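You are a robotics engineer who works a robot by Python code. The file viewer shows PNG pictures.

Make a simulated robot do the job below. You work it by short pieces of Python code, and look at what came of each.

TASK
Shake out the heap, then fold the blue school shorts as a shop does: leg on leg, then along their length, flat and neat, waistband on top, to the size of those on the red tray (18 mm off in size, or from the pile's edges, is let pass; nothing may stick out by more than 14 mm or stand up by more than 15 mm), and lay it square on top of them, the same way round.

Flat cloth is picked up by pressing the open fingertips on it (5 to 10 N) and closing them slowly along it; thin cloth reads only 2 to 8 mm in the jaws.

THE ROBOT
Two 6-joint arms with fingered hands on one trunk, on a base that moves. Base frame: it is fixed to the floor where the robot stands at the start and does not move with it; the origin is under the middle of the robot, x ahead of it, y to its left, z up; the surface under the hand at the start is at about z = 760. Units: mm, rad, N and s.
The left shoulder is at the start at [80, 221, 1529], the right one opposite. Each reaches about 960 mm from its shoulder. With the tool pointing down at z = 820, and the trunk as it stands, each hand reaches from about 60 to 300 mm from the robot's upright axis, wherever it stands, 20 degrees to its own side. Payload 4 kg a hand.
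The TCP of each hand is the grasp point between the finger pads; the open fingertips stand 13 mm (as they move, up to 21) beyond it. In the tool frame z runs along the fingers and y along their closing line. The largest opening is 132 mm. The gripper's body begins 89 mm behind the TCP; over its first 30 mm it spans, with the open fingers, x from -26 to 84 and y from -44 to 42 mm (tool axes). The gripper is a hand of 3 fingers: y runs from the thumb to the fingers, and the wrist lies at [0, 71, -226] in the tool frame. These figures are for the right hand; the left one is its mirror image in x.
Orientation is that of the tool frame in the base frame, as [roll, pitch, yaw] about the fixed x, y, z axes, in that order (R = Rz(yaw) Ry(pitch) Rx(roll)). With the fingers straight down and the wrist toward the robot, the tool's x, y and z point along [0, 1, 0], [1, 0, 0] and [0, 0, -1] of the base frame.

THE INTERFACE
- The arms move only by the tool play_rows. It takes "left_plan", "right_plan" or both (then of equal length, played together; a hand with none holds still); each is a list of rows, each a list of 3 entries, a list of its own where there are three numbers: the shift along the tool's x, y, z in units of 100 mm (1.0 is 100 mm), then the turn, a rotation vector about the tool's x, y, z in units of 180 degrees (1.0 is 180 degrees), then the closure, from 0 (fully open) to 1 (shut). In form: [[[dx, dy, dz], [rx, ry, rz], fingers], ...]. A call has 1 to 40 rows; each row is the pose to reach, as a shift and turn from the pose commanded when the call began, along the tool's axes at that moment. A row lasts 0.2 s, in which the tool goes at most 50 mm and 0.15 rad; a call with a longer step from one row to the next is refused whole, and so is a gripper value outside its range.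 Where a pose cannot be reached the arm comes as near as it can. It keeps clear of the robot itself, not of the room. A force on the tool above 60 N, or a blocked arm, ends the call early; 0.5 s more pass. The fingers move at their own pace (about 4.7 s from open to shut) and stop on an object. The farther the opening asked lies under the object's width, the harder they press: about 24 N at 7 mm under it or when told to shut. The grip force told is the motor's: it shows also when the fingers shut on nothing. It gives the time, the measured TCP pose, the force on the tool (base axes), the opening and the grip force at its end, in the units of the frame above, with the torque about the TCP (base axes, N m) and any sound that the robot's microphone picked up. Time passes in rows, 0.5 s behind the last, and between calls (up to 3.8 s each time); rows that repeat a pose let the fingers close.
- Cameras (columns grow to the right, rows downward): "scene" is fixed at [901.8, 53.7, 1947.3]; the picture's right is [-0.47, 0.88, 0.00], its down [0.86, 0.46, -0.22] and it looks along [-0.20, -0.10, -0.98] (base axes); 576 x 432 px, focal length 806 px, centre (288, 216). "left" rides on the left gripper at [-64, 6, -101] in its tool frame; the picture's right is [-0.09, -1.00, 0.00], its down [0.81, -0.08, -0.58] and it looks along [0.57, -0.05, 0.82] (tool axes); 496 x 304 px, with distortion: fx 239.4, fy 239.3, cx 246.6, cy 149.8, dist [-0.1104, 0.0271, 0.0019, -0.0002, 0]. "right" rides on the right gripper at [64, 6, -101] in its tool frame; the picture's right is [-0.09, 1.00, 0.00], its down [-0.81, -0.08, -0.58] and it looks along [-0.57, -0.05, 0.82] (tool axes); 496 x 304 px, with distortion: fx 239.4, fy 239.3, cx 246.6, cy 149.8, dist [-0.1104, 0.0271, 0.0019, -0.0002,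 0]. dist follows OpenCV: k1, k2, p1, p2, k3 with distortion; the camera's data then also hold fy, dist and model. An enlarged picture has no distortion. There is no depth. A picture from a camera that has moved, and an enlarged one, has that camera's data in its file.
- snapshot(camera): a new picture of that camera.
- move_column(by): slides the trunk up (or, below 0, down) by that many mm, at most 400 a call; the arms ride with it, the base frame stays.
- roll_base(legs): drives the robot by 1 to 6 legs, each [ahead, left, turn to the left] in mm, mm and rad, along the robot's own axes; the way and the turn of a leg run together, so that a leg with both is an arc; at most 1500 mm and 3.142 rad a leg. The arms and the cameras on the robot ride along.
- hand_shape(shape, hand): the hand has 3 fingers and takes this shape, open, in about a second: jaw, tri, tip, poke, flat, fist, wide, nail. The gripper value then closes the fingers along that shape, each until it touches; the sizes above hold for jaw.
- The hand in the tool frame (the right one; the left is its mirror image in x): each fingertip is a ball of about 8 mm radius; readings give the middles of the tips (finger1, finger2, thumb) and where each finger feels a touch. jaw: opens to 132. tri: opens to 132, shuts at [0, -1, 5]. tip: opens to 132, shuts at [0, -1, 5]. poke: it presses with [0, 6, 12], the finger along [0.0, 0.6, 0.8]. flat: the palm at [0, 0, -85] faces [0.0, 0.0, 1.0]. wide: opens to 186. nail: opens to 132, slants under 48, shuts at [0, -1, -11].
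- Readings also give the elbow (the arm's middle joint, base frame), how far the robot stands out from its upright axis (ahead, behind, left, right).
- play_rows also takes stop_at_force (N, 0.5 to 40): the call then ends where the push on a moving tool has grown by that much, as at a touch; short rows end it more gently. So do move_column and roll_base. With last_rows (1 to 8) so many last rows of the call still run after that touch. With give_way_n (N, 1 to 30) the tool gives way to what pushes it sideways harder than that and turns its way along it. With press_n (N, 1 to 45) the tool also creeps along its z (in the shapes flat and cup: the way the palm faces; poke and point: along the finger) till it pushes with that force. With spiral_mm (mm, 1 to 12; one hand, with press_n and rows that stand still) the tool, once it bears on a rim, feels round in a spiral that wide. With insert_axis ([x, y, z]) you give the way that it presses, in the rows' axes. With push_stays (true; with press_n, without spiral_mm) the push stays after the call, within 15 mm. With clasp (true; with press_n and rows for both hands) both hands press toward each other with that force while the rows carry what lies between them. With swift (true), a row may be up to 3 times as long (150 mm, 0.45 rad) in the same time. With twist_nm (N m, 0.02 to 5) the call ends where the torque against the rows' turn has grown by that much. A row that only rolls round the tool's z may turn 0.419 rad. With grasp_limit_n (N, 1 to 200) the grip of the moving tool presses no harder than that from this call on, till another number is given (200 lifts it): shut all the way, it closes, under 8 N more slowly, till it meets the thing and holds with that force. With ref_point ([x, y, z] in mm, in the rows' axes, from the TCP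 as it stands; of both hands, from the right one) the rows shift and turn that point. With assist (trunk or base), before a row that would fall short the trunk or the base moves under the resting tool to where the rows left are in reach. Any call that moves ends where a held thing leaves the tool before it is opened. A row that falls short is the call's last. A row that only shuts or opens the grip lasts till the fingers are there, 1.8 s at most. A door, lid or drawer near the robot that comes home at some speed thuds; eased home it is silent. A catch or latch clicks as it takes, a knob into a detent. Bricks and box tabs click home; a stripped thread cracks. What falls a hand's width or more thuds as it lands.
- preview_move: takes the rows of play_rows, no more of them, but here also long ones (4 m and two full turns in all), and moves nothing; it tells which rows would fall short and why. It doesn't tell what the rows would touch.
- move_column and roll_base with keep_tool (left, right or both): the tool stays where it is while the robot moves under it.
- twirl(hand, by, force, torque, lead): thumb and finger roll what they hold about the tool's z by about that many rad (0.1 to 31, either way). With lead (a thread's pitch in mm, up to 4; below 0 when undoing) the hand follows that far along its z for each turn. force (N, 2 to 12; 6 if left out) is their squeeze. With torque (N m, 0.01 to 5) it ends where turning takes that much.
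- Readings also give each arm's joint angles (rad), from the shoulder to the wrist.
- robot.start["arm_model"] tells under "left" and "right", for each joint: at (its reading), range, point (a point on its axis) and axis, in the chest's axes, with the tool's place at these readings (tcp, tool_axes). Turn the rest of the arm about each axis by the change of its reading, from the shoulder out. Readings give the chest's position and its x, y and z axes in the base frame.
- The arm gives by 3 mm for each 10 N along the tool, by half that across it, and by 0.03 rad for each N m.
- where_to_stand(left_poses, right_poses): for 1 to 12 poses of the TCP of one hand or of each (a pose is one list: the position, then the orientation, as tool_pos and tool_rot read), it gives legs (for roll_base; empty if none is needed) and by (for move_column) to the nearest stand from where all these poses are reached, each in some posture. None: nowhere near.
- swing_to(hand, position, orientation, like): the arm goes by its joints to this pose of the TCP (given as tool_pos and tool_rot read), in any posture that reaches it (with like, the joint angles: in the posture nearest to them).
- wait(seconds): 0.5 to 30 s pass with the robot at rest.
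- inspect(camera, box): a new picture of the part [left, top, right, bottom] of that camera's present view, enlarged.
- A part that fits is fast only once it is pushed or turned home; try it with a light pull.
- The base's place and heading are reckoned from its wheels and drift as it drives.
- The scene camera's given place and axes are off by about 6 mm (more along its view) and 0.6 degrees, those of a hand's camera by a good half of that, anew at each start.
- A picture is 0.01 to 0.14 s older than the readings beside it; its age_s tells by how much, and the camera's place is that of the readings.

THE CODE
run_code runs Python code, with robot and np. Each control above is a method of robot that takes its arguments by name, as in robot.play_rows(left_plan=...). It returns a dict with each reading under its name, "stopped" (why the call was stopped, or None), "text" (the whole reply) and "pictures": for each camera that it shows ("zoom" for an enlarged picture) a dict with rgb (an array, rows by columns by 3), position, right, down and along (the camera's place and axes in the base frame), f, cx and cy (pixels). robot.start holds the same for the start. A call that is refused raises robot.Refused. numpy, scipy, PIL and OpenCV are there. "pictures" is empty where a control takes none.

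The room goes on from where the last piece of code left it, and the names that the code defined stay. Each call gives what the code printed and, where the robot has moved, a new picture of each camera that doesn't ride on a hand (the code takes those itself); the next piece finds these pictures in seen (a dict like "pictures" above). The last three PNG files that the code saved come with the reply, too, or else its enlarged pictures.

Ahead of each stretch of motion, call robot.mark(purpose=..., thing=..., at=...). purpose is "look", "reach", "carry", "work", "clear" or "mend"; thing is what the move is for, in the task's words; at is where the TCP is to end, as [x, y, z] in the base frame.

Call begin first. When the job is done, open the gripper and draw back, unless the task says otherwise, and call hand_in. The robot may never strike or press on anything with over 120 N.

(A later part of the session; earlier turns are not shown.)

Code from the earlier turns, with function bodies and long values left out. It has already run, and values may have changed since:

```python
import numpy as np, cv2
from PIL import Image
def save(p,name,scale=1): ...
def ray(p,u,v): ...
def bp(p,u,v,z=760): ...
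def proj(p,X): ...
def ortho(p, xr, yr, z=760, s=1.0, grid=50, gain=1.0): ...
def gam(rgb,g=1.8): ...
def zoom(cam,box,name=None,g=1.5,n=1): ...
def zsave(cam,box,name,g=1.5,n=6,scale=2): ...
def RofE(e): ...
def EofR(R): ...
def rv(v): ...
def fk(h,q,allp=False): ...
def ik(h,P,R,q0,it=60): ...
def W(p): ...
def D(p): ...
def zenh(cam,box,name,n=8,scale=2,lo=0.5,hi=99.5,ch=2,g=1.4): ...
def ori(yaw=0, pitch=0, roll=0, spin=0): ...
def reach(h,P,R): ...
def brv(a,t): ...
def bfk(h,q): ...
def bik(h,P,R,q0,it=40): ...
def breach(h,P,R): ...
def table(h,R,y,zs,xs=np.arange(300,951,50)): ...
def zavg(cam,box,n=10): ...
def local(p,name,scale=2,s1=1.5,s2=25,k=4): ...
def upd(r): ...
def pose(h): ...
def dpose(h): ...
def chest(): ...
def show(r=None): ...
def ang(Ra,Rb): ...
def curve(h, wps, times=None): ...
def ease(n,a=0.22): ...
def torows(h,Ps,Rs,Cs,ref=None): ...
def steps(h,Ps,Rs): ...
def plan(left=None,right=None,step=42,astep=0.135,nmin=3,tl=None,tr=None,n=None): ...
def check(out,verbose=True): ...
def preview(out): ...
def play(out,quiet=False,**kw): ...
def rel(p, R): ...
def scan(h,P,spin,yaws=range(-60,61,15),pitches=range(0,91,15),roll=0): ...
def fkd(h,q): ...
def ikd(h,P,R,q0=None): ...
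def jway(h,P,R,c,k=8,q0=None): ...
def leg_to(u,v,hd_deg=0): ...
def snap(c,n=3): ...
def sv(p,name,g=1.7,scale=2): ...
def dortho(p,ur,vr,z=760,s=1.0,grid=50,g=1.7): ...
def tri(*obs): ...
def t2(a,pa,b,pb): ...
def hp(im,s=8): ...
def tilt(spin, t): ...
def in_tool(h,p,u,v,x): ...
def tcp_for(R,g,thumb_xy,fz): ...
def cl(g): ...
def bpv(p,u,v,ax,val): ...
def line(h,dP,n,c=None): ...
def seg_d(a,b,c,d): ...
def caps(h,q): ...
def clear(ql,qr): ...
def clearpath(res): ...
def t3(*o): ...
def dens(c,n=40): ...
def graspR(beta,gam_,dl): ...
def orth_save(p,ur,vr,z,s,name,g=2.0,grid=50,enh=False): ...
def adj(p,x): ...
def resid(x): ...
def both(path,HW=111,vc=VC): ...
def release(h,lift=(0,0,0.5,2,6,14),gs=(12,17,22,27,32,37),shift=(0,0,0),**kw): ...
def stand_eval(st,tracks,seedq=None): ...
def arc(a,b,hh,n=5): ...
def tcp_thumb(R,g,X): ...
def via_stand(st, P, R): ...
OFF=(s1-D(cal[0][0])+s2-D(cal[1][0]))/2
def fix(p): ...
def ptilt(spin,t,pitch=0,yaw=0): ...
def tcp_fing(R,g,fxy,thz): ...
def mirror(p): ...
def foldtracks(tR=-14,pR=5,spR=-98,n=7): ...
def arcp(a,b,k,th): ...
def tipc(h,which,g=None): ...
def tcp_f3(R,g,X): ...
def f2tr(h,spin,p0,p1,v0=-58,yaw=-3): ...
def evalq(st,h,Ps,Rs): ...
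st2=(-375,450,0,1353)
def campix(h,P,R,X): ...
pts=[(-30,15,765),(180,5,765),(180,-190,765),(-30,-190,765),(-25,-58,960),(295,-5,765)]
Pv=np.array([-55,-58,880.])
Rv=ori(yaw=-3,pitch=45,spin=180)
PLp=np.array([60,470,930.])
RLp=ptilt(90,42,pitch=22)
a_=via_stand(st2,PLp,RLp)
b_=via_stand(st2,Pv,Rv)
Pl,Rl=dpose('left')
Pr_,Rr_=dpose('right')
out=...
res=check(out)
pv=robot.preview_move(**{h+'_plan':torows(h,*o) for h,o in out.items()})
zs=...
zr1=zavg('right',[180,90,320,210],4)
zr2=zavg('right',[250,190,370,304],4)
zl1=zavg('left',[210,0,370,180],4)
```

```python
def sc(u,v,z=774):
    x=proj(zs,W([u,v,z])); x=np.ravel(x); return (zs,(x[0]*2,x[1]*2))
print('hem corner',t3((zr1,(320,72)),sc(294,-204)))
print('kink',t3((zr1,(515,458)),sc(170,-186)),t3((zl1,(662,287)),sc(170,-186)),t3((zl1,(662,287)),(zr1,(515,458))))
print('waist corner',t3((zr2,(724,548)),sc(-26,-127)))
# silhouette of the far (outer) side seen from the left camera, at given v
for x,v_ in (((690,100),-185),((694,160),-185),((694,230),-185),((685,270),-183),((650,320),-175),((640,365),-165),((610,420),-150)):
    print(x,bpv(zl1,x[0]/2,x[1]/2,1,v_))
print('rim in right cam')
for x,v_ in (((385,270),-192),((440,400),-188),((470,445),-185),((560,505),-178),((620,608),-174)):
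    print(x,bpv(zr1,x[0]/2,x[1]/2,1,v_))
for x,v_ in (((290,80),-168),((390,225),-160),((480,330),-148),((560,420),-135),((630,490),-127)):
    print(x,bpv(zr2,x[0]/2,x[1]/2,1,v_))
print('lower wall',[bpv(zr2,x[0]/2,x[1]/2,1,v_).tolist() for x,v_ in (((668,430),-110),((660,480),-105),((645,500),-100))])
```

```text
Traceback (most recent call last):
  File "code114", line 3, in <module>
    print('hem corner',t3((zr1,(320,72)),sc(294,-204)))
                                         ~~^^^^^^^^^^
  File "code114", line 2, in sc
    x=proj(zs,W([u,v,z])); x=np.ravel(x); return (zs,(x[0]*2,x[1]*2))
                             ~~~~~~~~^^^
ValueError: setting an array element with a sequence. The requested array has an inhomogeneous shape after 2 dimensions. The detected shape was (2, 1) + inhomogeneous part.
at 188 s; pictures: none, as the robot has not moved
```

```python
def sc(u,v,z=774,p=None):
    p=zs if p is None else p
    x=np.ravel(proj(p,W([u,v,z]))[0]); return (p,(x[0]*2,x[1]*2))
print('hem corner',t3((zr1,(320,72)),sc(294,-204)))
print('kink',t3((zr1,(515,458)),sc(170,-186)),t3((zl1,(662,287)),sc(170,-186)),t3((zl1,(662,287)),(zr1,(515,458))))
print('waist corner',t3((zr2,(724,548)),sc(-26,-127)))
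for x,v_ in (((690,100),-185),((694,160),-185),((694,230),-185),((685,270),-183),((650,320),-175),((640,365),-165),((610,420),-150)):
    print(x,bpv(zl1,x[0]/2,x[1]/2,1,v_))
print('rim in right cam')
for x,v_ in (((385,270),-192),((440,400),-188),((470,445),-185),((560,505),-178),((620,608),-174)):
    print(x,bpv(zr1,x[0]/2,x[1]/2,1,v_))
for x,v_ in (((290,80),-168),((390,225),-160),((480,330),-148),((560,420),-135),((630,490),-127)):
    print(x,bpv(zr2,x[0]/2,x[1]/2,1,v_))
print('lower wall',[bpv(zr2,x[0]/2,x[1]/2,1,v_).tolist() for x,v_ in (((668,430),-110),((660,480),-105),((645,500),-100))])
```

```text
hem corner (array([ 293.1, -205.7,  766.4]), [1.3, 1.3])
kink (array([ 173.3, -182. ,  789. ]), [2.1, 2.1]) (array([ 170.3, -183.5,  784.2]), [0.7, 0.7]) (array([ 172.3, -182.2,  786.7]), [3.7, 3.7])
waist corner (array([ -31.2, -131. ,  760. ]), [1.8, 1.8])
(690, 100) [ 295.6 -185.   769.5]
(694, 160) [ 252.5 -185.   782.7]
(694, 230) [ 205.4 -185.   794.4]
(685, 270) [ 178.9 -183.   796.4]
(650, 320) [ 144.8 -175.   787.3]
(640, 365) [ 113.  -165.   794.3]
(610, 420) [  75.  -150.   793.8]
rim in right cam
(385, 270) [ 235.7 -192.   785.9]
(440, 400) [ 198.4 -188.   797.5]
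(470, 445) [ 184.7 -185.   798. ]
(560, 505) [ 158.9 -178.   785.7]
(620, 608) [ 129.3 -174.   790.4]
(290, 80) [ 135.2 -168.   786. ]
(390, 225) [  90.2 -160.   787.8]
(480, 330) [  53.7 -148.   781.8]
(560, 420) [  20.2 -135.   774.5]
(630, 490) [  -7.4 -127.   768.1]
lower wall [[-14.7, -110.0, 735.4], [-22.2, -105.0, 746.1], [-23.8, -100.0, 751.7]]
at 188 s; pictures: none, as the robot has not moved
```

```python
Rp=ptilt(-100,4,pitch=3); Pp=np.array([194,-172,820.])
out=plan(right=[((185,-260,860),ptilt(-120,18,pitch=12),cl(22)),(Pp,Rp,cl(6))],step=44)
res=check(out); clearpath(res)
pv=robot.preview_move(**{h+'_plan':torows(h,*o) for h,o in out.items()}); print(pv['text'][:300])
if 'every row is in reach' in pv['text']:
    robot.mark(purpose='work',thing='blue shorts: press the raised outer seam flat',at=W([194,-172,780]).tolist())
    r=play(out)
    pr=snap('right',2); sv(pr,'r.png',1.8)
```

```text
right rows 11 max err 0.0 min margin 0.38 at 10 end q [ 0.59 -0.03  0.    1.89  0.76 -1.63  1.85] max dq 0.11
arm gap (254, 'upper', 'upper') at 0 end (310, 'th', 'fore')
every row is in reach
right fingertips at the last pose, as now bent (base frame): [[723.0, -258.0, 813.0], [702.0, -246.0, 812.0], [742.0, -198.0, 818.0]]
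t 190.5 stopped None chest [-381. -109. 1353.] base [199.4, 21.4, 0.24]
  left desk [-26.4 144.3 928.6] z [ 0.6  -0.41 -0.69] y [-0.2   0.76 -0.62] F [-0.6  0.2  0.9] gap 39.4 grip 0.1 q [ 0.   -0.18  0.    2.04  1.43 -1.56  1.49]
  right desk [ 193.6 -172.5  819.3] z [ 0.06  0.06 -1.  ] y [-0.17 -0.98 -0.07] F [ 1.3 -1.  -1. ] gap 6.2 grip 0.1 q [ 0.59 -0.04  0.    1.91  0.75 -1.64  1.85]
   right joints allow a turn about the tool's z of [1.047, -0.524]
at 190 s; pictures: scene, r.png
```

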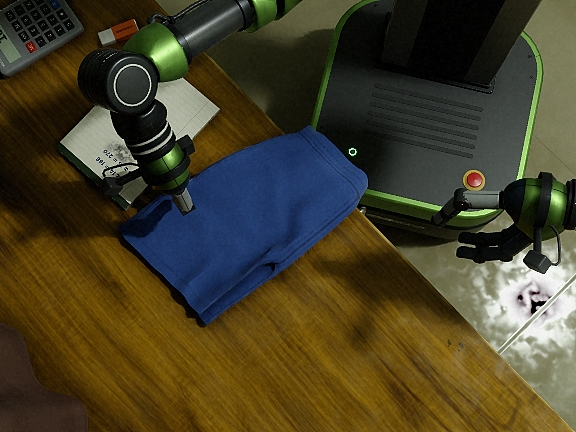

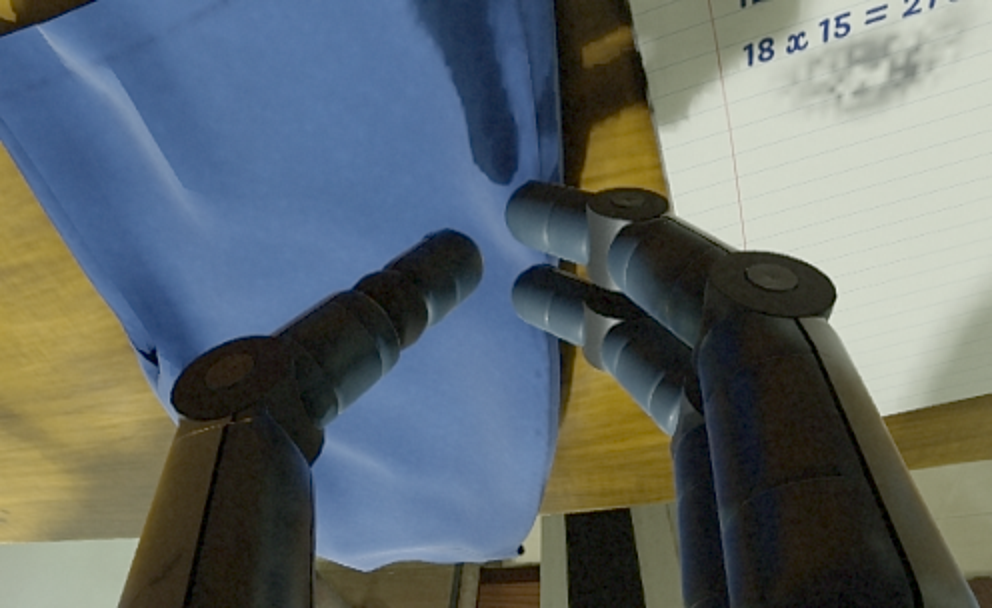

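```python
r=play({'right':line('right',[0,1,-48],8)},stop_at_force=12)
zl2=zavg('left',[210,0,370,180],2)
r=play({'right':line('right',[0,0,48],4)})
zl3=zavg('left',[210,0,370,180],4)
a=np.hstack([gam(p.get('avg',p['rgb']),2.0)[20:260,250:400] for p in (zl1,zl2,zl3)])
Image.fromarray(a).resize((a.shape[1]*3,a.shape[0]*3),Image.BICUBIC).save('l.png')
pr=snap('right',2); sv(pr,'r.png',1.8)
```

```text
t 193.4 stopped stopped in row 8 (right hand): the force on the tool changed by as much as was asked; the commanded pose now lies on the row's line, as far along as the tool got chest [-381. -109. 1353.] base [199.4, 21.4, 0.24]
  left desk [-26.2 144.7 928.4] z [ 0.6  -0.41 -0.69] y [-0.2   0.76 -0.62] F [-0.5  0.2  0.7] gap 39.4 grip 0.0 q [ 0.   -0.17  0.    2.04  1.43 -1.56  1.49]
  right desk [ 194.2 -171.1  777.4] z [ 0.06  0.06 -1.  ] y [-0.17 -0.98 -0.07] F [-0.4 -0.6  4.4] gap 5.1 grip 0.2 q [ 0.59 -0.05  0.    1.79  0.75 -1.55  1.77]
   right joints allow a turn about the tool's z of [1.047, -0.698]
   stopped in row 8 (right hand) the force on the tool changed by as much as was asked; the commanded pose now lies on the row's line, as far along as the tool got
t 194.8 stopped None chest [-381. -109. 1353.] base [199.4, 21.4, 0.24]
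  left desk [-26.2 144.4 928.6] z [ 0.6  -0.41 -0.69] y [-0.2   0.76 -0.62] F [-0.6  0.4  1. ] gap 39.4 grip 0.0 q [ 0.   -0.18  0.    2.04  1.43 -1.56  1.49]
  right desk [ 192.8 -171.6  824.1] z [ 0.06  0.06 -1.  ] y [-0.17 -0.98 -0.07] F [ 0.5  0.4 -1. ] gap 7.4 grip 0.0 q [ 0.59 -0.04  0.    1.92  0.75 -1.65  1.86]
   right joints allow a turn about the tool's z of [1.047, -0.524]
at 195 s; pictures: scene, l.png, r.png
```

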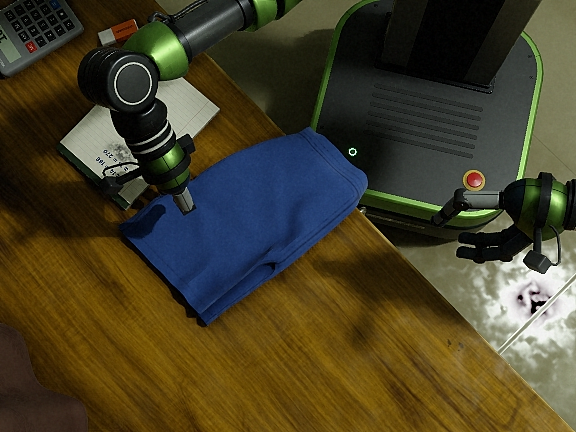

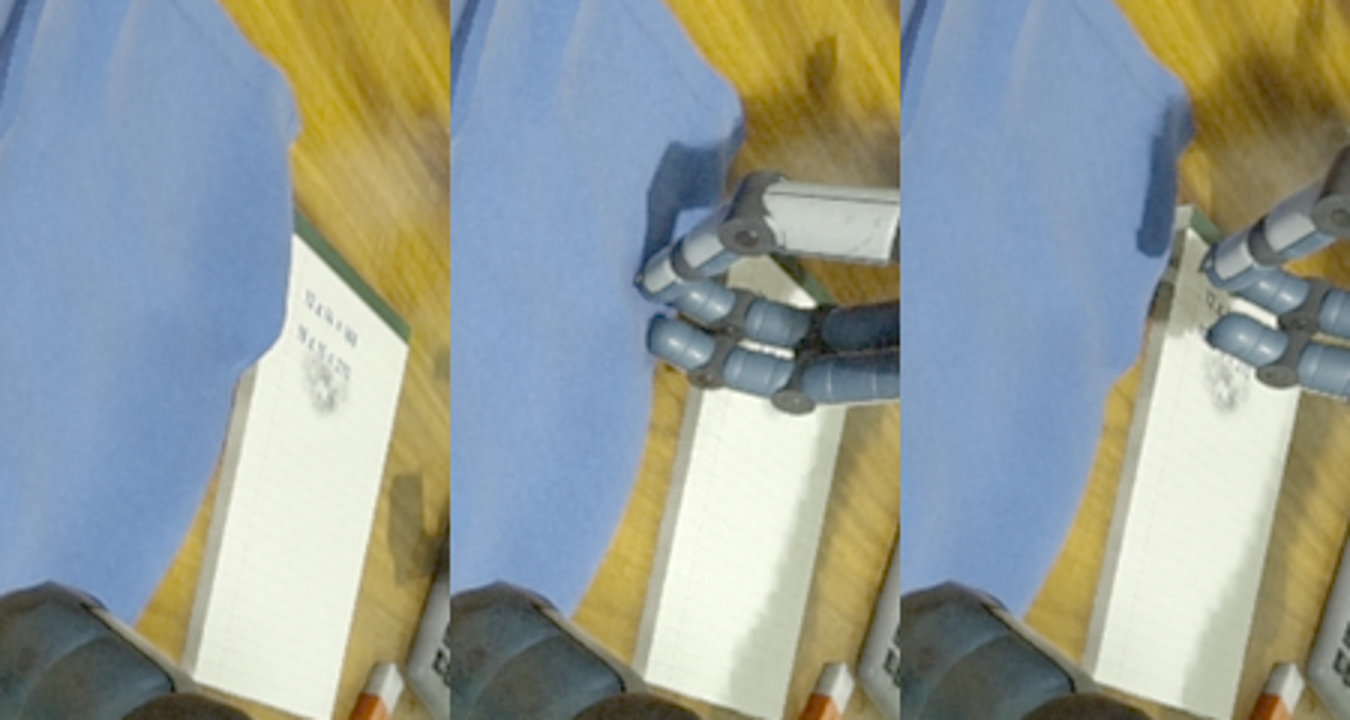

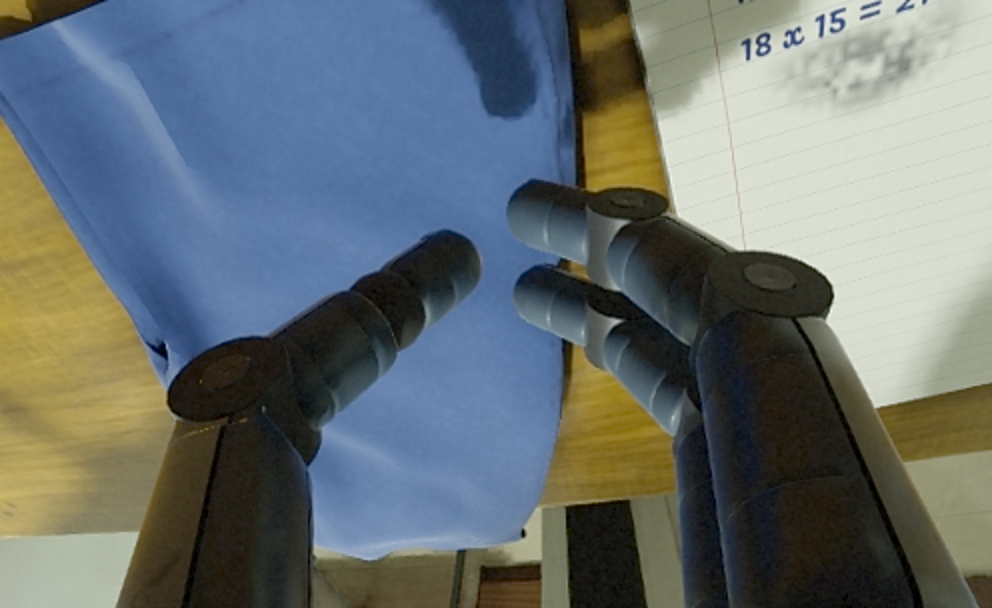

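```python
def blue(p):
    a=p.get('avg',p['rgb']).astype(float); return (a[...,2]>a[...,0]*1.35+3)&(a[...,2]>a[...,1]*1.12)
def outline_scene(z=778):
    global zs
    zs=fix(zavg('scene',[90,110,480,402],3)); return zs
edge_u=np.array([-30,0,20,60,100,140,170,200,240,295]); edge_v=np.array([-127,-131,-142,-161,-174,-182,-186,-197,-200,-204.])
def prof(p,inset=6):
    m=blue(p); o=[]
    for y in range(40,225,9):
        xs=np.where(m[y,200:365])[0]
        if not len(xs): continue
        # first gap after the cloth begins
        run=np.split(xs,np.where(np.diff(xs)>2)[0]+1); x=max(run,key=len)[-1]+200.5
        v_=-170
        for _ in range(4): X=bpv(p,x,y,1,v_); v_=np.interp(X[0],edge_u,edge_v)+inset
        o.append((int(X[0]),int(X[2]-761)))
    return o
print(prof(zl1)); print(prof(zl3))
```

```text
[(324, -14), (307, 0), (293, 7), (280, 8), (266, 12), (252, 17), (239, 22), (226, 24), (213, 26), (201, 28), (187, 33), (173, 28), (161, 23), (149, 25), (137, 26), (125, 26), (113, 26), (101, 25), (89, 25), (76, 24), (58, -45)]
[(326, -20), (308, -2), (294, 4), (280, 6), (268, 4), (254, 8), (241, 12), (227, 16), (215, 14), (203, 14), (189, 16), (175, 18), (162, 11), (150, 12), (138, 14), (125, 16), (113, 17), (101, 16), (88, 18), (76, 17), (59, -45)]
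at 195 s; pictures: none, as the robot has not moved
```

```python
lg=leg_to(-375,450,0); print(lg)
robot.mark(purpose='reach',thing='waistband of the blue shorts',at=W([-10,-58,770]).tolist())
r=upd(robot.roll_base(legs=[lg])); show(r)
pr=snap('right',3); pl=snap('left',3); sv(pr,'r.png',1.8); sv(pl,'l.png',1.8)
zs=fix(zavg('scene',[90,110,480,402],4)); Image.fromarray(dortho(zs,(-60,380),(-280,320),765,1.8,20,2.0)).save('o.png')
```

```text
[171.04561852558507, 542.3877916576222, -0.573357887130917]
t 198.5 stopped None chest [-365.  450. 1353.] base [404.3, 547.0, -0.323]
  left desk [ 69.6 472.2 928.4] z [ 0.28 -0.67 -0.69] y [ 0.24  0.74 -0.62] F [-0.5  0.8  0.2] gap 39.4 grip 0.0 q [ 0.   -0.18  0.    2.04  1.43 -1.56  1.49]
  right desk [ 84.5  88.  824.1] z [ 0.09  0.02 -1.  ] y [-0.67 -0.74 -0.07] F [ 0.8 -0.1  0.1] gap 7.4 grip 0.1 q [ 0.59 -0.04  0.    1.92  0.75 -1.65  1.86]
at 198 s; pictures: scene, r.png, l.png, o.png
```

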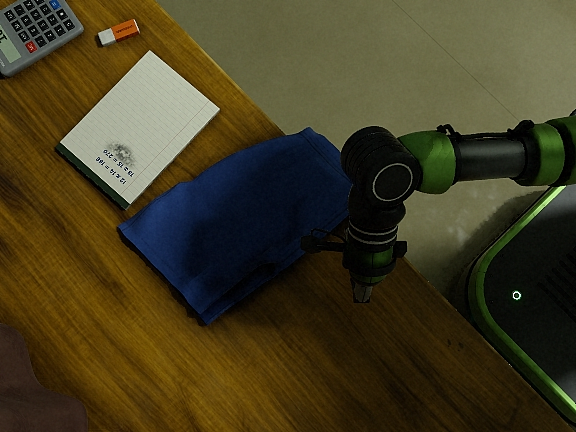

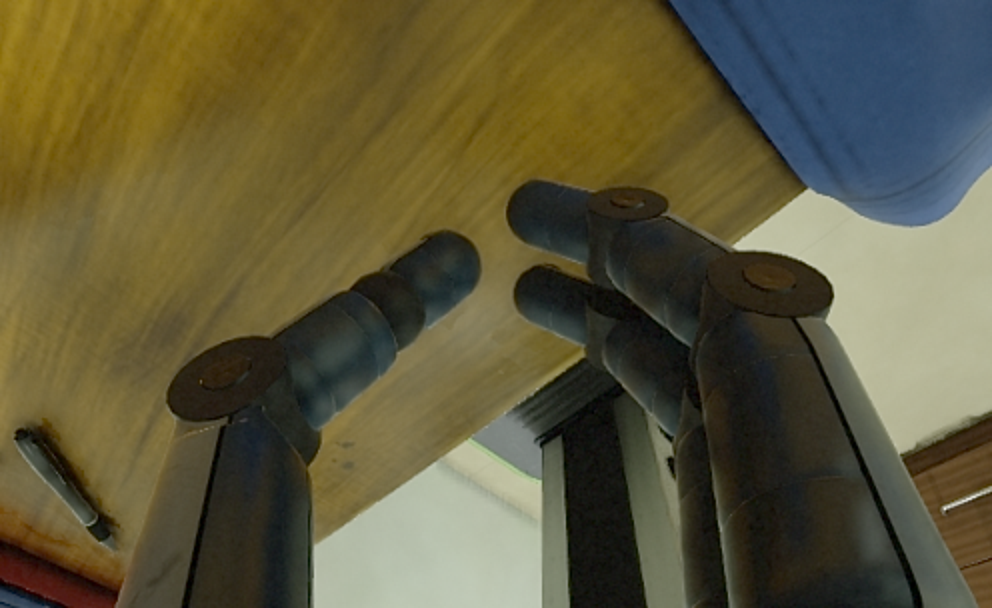

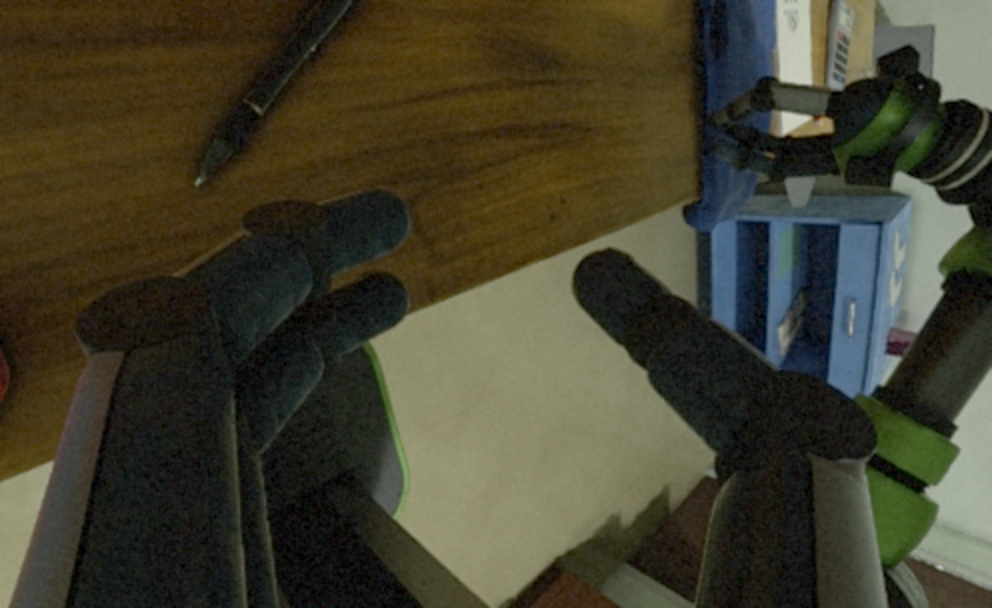

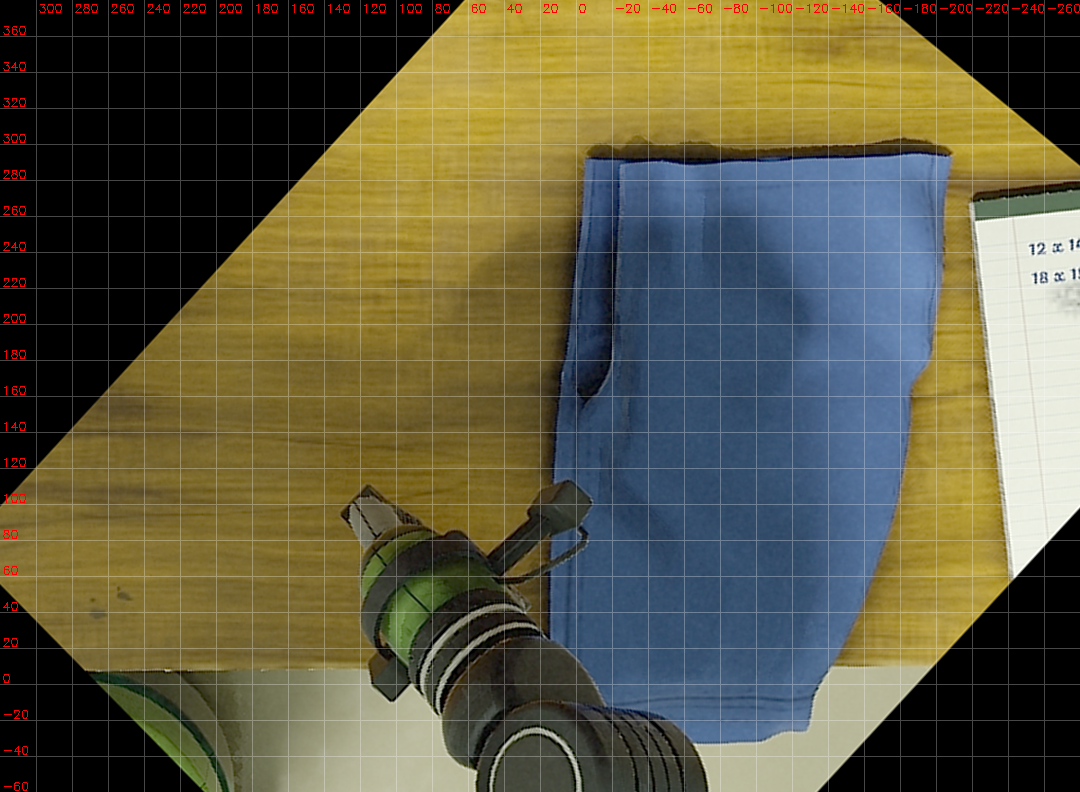

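```python
zq=zavg('right',[130,190,230,280],4); zq2=zavg('left',[230,60,340,140],4)
a=dortho(zs,(-10,90),(200,320),761,3.5,10,2.2); b=dortho(zq,(-10,90),(200,320),761,3.5,10,2.2); c=dortho(zq2,(-10,90),(200,320),761,3.5,10,2.4)
a2=dortho(zs,(-40,60),(-40,80),761,3.5,10,2.2); b2=dortho(pr,(-40,60),(-40,80),761,3.5,10,2.2); c2=dortho(pl,(-40,60),(-40,80),761,3.5,10,2.2)
Image.fromarray(np.vstack([np.hstack([a,b,c]),np.hstack([a2,b2,c2])])).save('o.png')
```

```text
at 198 s; pictures: o.png
```

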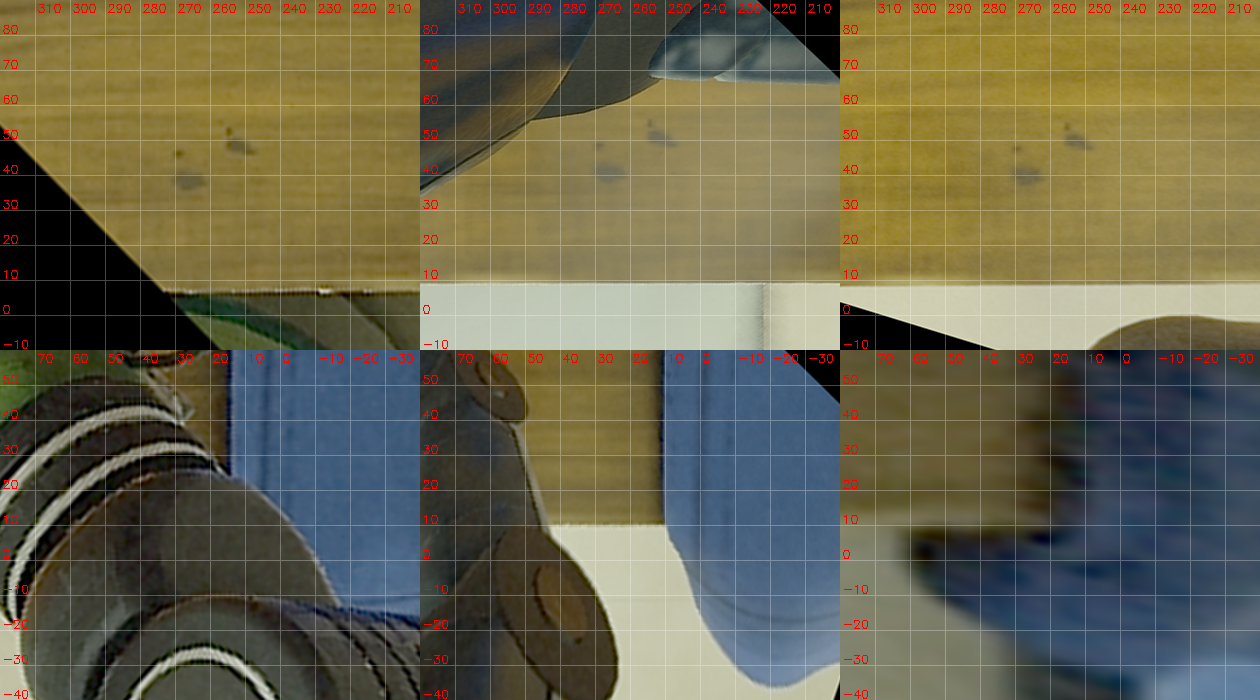

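```python
OFF=OFF+np.array([2,0,0])
Rg=ori(yaw=-2,pitch=58,spin=180); Pg0=np.array([-72,-56,778.])
out=plan(right=[((5,5,850),ori(yaw=-2,pitch=25,spin=-158),cl(35)),((-62,-48,815),ori(yaw=-2,pitch=52,spin=-176),cl(52)),(Pg0,Rg,cl(56))],step=42)
res=check(out); clearpath(res); print(res['right'][:,1].min())
pv=robot.preview_move(**{h+'_plan':torows(h,*o) for h,o in out.items()}); print(pv['text'][:300])
if 'every row is in reach' in pv['text']:
    r=play(out)
    pr=snap('right',3); sv(pr,'r.png',2.0)
    zl=zavg('left',[310,40,400,150],4); sv(zl,'l.png',2.4)
```

```text
right rows 13 max err 0.0 min margin 0.24 at 12 end q [ 1.62 -0.2   0.    1.46  1.7  -1.62  1.26] max dq 0.13
arm gap (250, 'upper', 'upper') at 8 end (283, 'upper', 'upper')
-0.28563864427335306
every row is in reach
right fingertips at the last pose, as now bent (base frame): [[507.0, -40.0, 766.0], [516.0, -18.0, 766.0], [522.0, -33.0, 786.0]]
t 201.5 stopped None chest [-366.  449. 1353.] base [404.4, 547.0, -0.323]
  left desk [ 69.3 471.7 928.6] z [ 0.28 -0.67 -0.69] y [ 0.24  0.74 -0.62] F [-1.1  0.7  0.3] gap 39.4 grip 0.0 q [ 0.   -0.17  0.    2.04  1.43 -1.56  1.49]
  right desk [-72.7 -55.9 778.5] z [ 0.85 -0.03 -0.53] y [-0.53  0.02 -0.85] F [ 0.4  2.8 -2.5] gap 55.8 grip 0.0 q [ 1.64 -0.2   0.    1.46  1.7  -1.64  1.26]
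   right joints allow a turn about the tool's z of [1.571, -0.698]
at 201 s; pictures: scene, r.png, l.png
```

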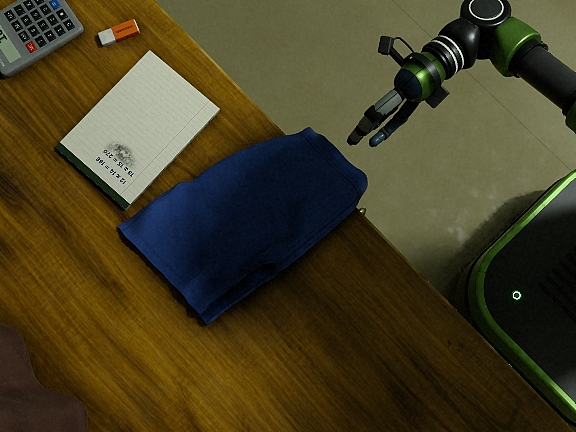

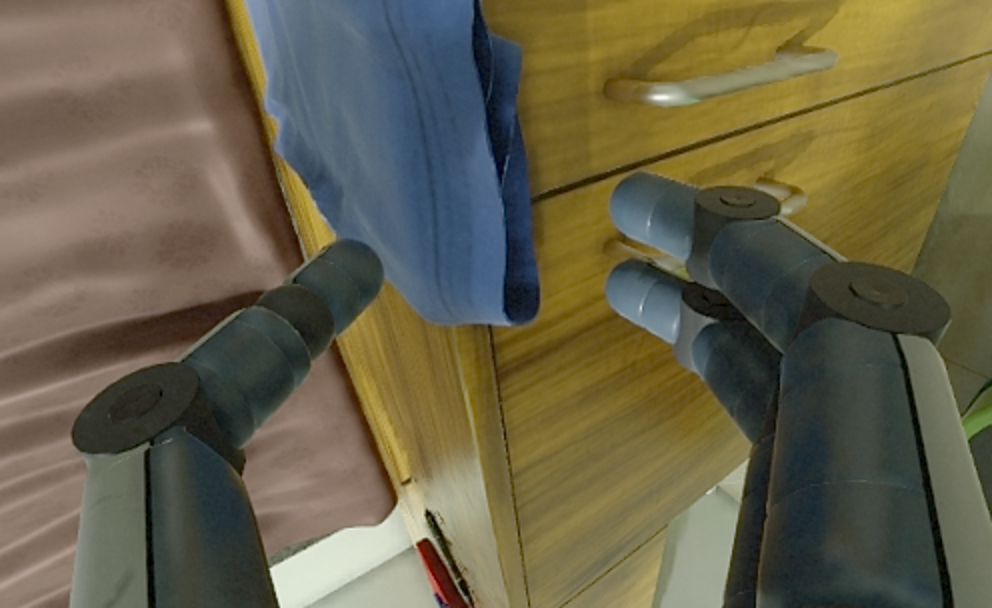

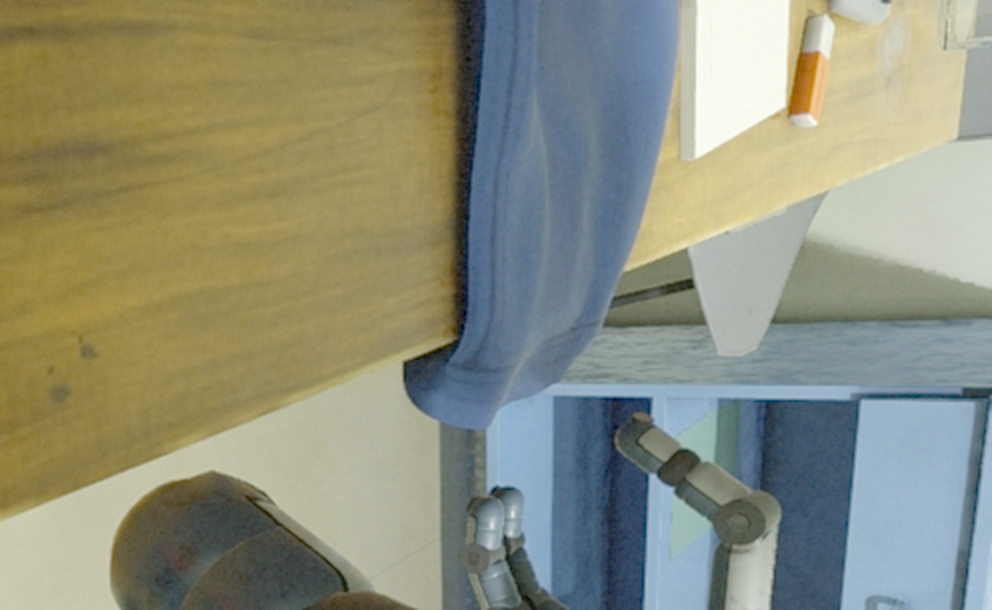

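```python
zw=zavg('right',[170,0,330,170],4); sv(zw,'r.png',2.4)
print(D(pr['position']))
for nm,x in (('top edge',(475,0)),('top edge',(487,130)),('top edge',(503,230)),('top edge',(505,300)),('bot corner',(522,47)),('bot',(517,110)),('bot',(532,200)),('bot',(538,290)),('fold',(520,324)),('handle',(680,95)),('handle',(830,60)),('handle foot',(612,90)),('handle foot',(785,52))):
    print(nm,x,[bpv(pr,x[0]/2,x[1]/2,0,u_).tolist() for u_ in (-35,-25,-15,-5,10)])
```

```text
[-163.44023513 -116.91697713  826.7       ]
top edge (475, 0) [[-35.0, -117.3, 753.2], [-25.0, -117.3, 747.5], [-15.0, -117.4, 741.8], [-5.0, -117.4, 736.0], [10.0, -117.5, 727.4]]
top edge (487, 130) [[-35.0, -81.9, 754.2], [-25.0, -79.1, 748.5], [-15.0, -76.4, 742.9], [-5.0, -73.7, 737.3], [10.0, -69.6, 728.8]]
top edge (503, 230) [[-35.0, -47.7, 752.5], [-25.0, -42.3, 746.7], [-15.0, -36.9, 740.9], [-5.0, -31.5, 735.1], [10.0, -23.5, 726.4]]
top edge (505, 300) [[-35.0, -20.1, 754.8], [-25.0, -12.6, 749.2], [-15.0, -5.0, 743.6], [-5.0, 2.5, 738.0], [10.0, 13.8, 729.6]]
bot corner (522, 47) [[-35.0, -103.3, 739.1], [-25.0, -102.3, 732.3], [-15.0, -101.2, 725.5], [-5.0, -100.2, 718.7], [10.0, -98.6, 708.5]]
bot (517, 110) [[-35.0, -85.6, 742.8], [-25.0, -83.1, 736.3], [-15.0, -80.7, 729.7], [-5.0, -78.3, 723.2], [10.0, -74.6, 713.4]]
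bot (532, 200) [[-35.0, -54.8, 739.8], [-25.0, -49.9, 733.0], [-15.0, -45.1, 726.2], [-5.0, -40.3, 719.4], [10.0, -33.0, 709.3]]
bot (538, 290) [[-35.0, -18.2, 739.9], [-25.0, -10.5, 733.2], [-15.0, -2.8, 726.4], [-5.0, 4.9, 719.7], [10.0, 16.4, 709.6]]
fold (520, 324) [[-35.0, -6.5, 749.4], [-25.0, 2.1, 743.4], [-15.0, 10.7, 737.4], [-5.0, 19.3, 731.4], [10.0, 32.2, 722.3]]
handle (680, 95) [[-35.0, -77.4, 666.7], [-25.0, -74.3, 654.2], [-15.0, -71.2, 641.8], [-5.0, -68.2, 629.3], [10.0, -63.5, 610.6]]
handle (830, 60) [[-35.0, -77.2, 550.1], [-25.0, -74.1, 528.6], [-15.0, -71.0, 507.1], [-5.0, -67.9, 485.6], [10.0, -63.3, 453.3]]
handle foot (612, 90) [[-35.0, -84.9, 703.0], [-25.0, -82.4, 693.3], [-15.0, -79.9, 683.7], [-5.0, -77.4, 674.1], [10.0, -73.7, 659.6]]
handle foot (785, 52) [[-35.0, -85.5, 594.8], [-25.0, -83.1, 576.7], [-15.0, -80.6, 558.7], [-5.0, -78.2, 540.6], [10.0, -74.5, 513.6]]
at 201 s; pictures: r.png
```

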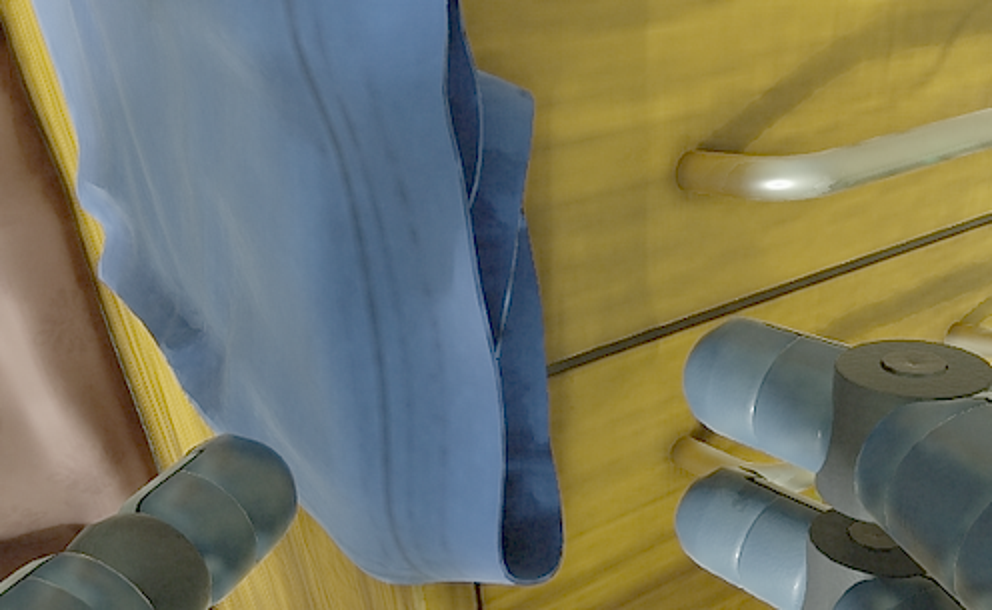

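```python
Rg=ori(yaw=-2,pitch=80,spin=180)
out=plan(right=[((-52,-60,753),Rg,cl(68)),((-9,-61,751),Rg,cl(68))],step=20)
res=check(out); print(np.array([np.r_[P+R@[0,34+7.8,5.2],P+R@[0,-34-8.6,4.2]] for P,R in zip(*out['right'][:2])]).round())
pv=robot.preview_move(**{h+'_plan':torows(h,*o) for h,o in out.items()}); print(pv['text'][:300])
P=[(-5,-61,762),(-45,-59,800),(-55,-57,870),(-22,-54,942),(55,-56,922),(110,-58,865),(136,-60,800)]
ps=[80,65,40,10,-20,-38,-45]
print(evalq((-366,449,0.6,1353),'right',P,[ori(yaw=-2,pitch=p,spin=180) for p in ps]))
```

```text
right rows 10 max err 0.0 min margin 0.13 at 6 end q [ 1.42  0.06  0.    0.76  2.08 -1.79  0.83] max dq 0.13
[[-90. -56. 738. -47. -57. 811.]
 [-87. -56. 733. -48. -57. 808.]
 [-83. -57. 727. -49. -58. 804.]
 [-78. -58. 721. -48. -59. 800.]
 [-71. -59. 716. -47. -59. 797.]
 [-63. -59. 713. -44. -60. 795.]
 [-54. -60. 711. -40. -60. 794.]
 [-35. -60. 710. -22. -61. 793.]
 [-17. -61. 709.  -4. -61. 792.]
 [-11. -61. 709.   3. -61. 792.]]
every row is in reach
right fingertips at the last pose, as now bent (base frame): [[566.0, -66.0, 714.0], [575.0, -43.0, 714.0], [582.0, -59.0, 786.0]]
(array([[ 1.41301704,  0.02454307,  0.        ,  0.85208154,  2.09686261,
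        -1.75514344,  0.87188785],
       [ 1.5514827 , -0.18487535,  0.        ,  1.4266502 ,  1.83553279,
        -1.59416895,  1.23615637],
       [ 1.45951894, -0.26842208,  0.        ,  1.99525427,  1.36875856,
        -1.44629289,  1.7531355 ],
       [ 1.06588426, -0.0375654 ,  0.        ,  2.24974013,  0.71048497,
        -1.6369998 ,  2.38738412],
       [ 0.68786208,  0.29637379,  0.        ,  1.83962981,  0.2122703 ,
        -1.84932286,  2.58707828],
       [ 0.55194759,  0.52238973,  0.        ,  1.26732278,  0.01506559,
        -1.76225861,  2.63798597],
       [ 0.51198336,  0.72254593,  0.        ,  0.6952755 , -0.04135381,
        -1.49903661,  2.67951269]]), array([0.25198656, 0.3160173 , 0.40798106, 0.31588987, 0.15780714,
       0.24487139, 0.32245731]))
at 201 s; pictures: scene
```

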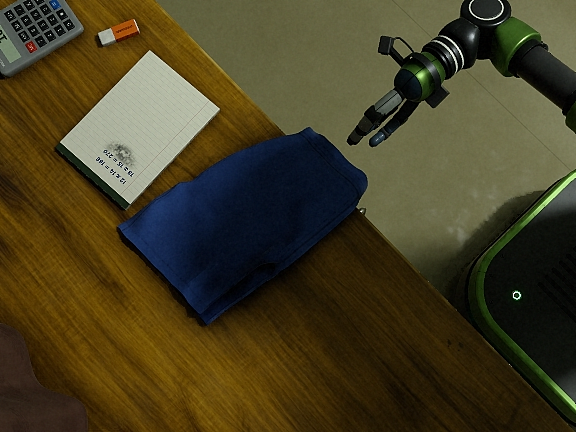

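```python
r=play(out)
pr=snap('right',3); sv(pr,'r.png',2.2)
zl=zavg('left',[310,40,400,150],4); sv(zl,'l.png',2.4)
```

```text
t 203.9 stopped None chest [-366.  449. 1353.] base [404.4, 547.0, -0.323]
  left desk [ 69.3 471.5 928.5] z [ 0.28 -0.67 -0.69] y [ 0.24  0.74 -0.62] F [-0.7  0.7  0.2] gap 39.4 grip 0.1 q [ 0.   -0.17  0.    2.04  1.43 -1.56  1.49]
  right desk [ -8.7 -61.3 749.7] z [ 0.98 -0.04 -0.18] y [-0.18  0.01 -0.98] F [-1.4  4.1 -3. ] gap 67.1 grip 0.1 q [ 1.43  0.06  0.    0.76  2.08 -1.8   0.83]
   right joints allow a turn about the tool's z of [1.745, -0.698]
at 204 s; pictures: scene, r.png, l.png
```

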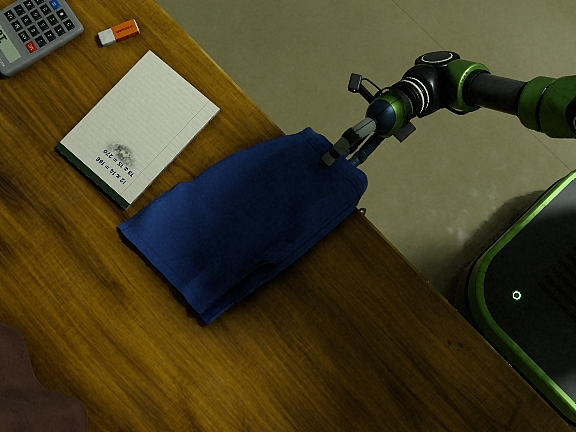

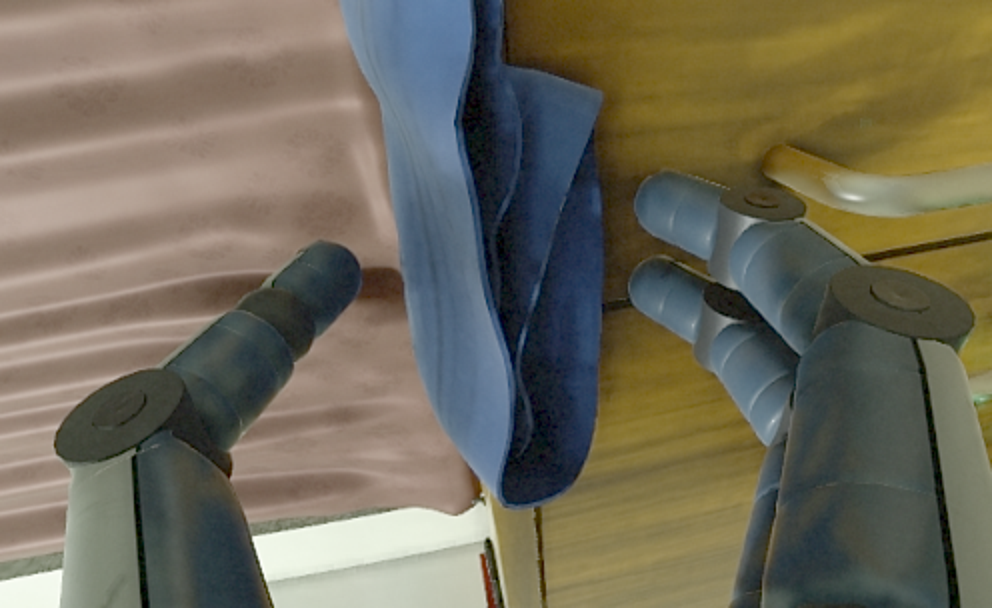

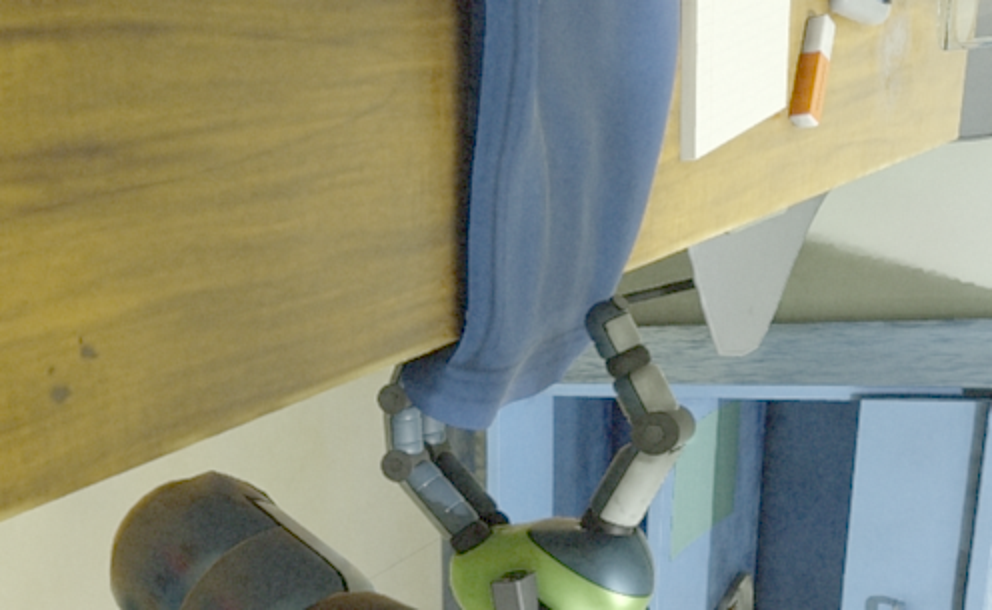

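```python
print('bot corner',t3((zw,(533,92)),(pr,(601,92))))
print('handle foot',t3((zw,(680,170)),(pr,(766,162))))
for u_ in (-20,-15,-10,-5,0): print(u_,bpv(pr,602/2,290/2,0,u_),bpv(zw,540/2,300/2,0,u_))
print('lip',[bpv(pr,x/2,y/2,0,11).tolist() for x,y in ((503,520),(540,520),(505,30))])
```

```text
bot corner (array([  -8.8, -102.1,  721.7]), [0.7, 0.7])
handle foot (array([  9.6, -75. , 663.2]), [0.6, 0.6])
-20 [-20.  -60.  725.4] [-20.  -63.7 730.8]
-15 [-15.  -56.6 723.4] [-15.  -61.9 727.5]
-10 [-10.  -53.2 721.4] [-10.  -60.  724.1]
-5 [ -5.  -49.8 719.4] [ -5.  -58.2 720.8]
0 [ -0.  -46.4 717.5] [  0.  -56.3 717.4]
lip [[11.0, 73.9, 755.2], [11.0, 80.4, 738.5], [11.0, -115.8, 737.9]]
at 204 s; pictures: none, as the robot has not moved
```

```python
wp=np.array([(-11,-61,708),(-6,-74,706),(0,-87,707),(0,-84,716),(-2,-79,723),(-7,-74,731),(-11,-69,740),(-11,-64,747)],float)
k=np.r_[1,1.6,2,2.5,3,3.5,4,4.5,5,5.5,6,6.5,7]
F=np.array([np.interp(k,np.arange(len(wp)),wp[:,i]) for i in range(3)]).T
G=np.clip(790-F[:,2]-15.5,10,68)
Ps=np.array([tcp_f3(Rg,g,X) for g,X in zip(G,F)])
out={'right':(Ps,np.array([Rg]*len(Ps)),np.array([cl(g) for g in G]))}
print(G.round()); res=check(out)
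r=play(out)
pr=snap('right',3); sv(pr,'r.png',2.2)
zl=zavg('left',[310,40,400,150],4); sv(zl,'l.png',2.4)
```

```text
[68. 68. 68. 63. 58. 55. 52. 48. 44. 39. 34. 31. 28.]
right rows 13 max err 0.0 min margin 0.21 at 2 end q [ 1.43  0.01  0.    0.9   2.09 -1.75  0.91] max dq 0.04
t 207.0 stopped None chest [-366.  449. 1353.] base [404.4, 547.0, -0.323]
  left desk [ 69.3 471.6 928.6] z [ 0.28 -0.67 -0.69] y [ 0.24  0.74 -0.62] F [-0.7  0.9  0.1] gap 39.4 grip 0.1 q [ 0.   -0.17  0.    2.04  1.43 -1.56  1.49]
  right desk [-12.3 -64.6 769.7] z [ 0.98 -0.03 -0.18] y [-0.18  0.01 -0.98] F [-0.7  3.7 -2.5] gap 27.7 grip 0.0 q [ 1.44  0.    0.    0.91  2.09 -1.76  0.92]
   right joints allow a turn about the tool's z of [1.745, -0.698]
at 207 s; pictures: scene, r.png, l.png
```

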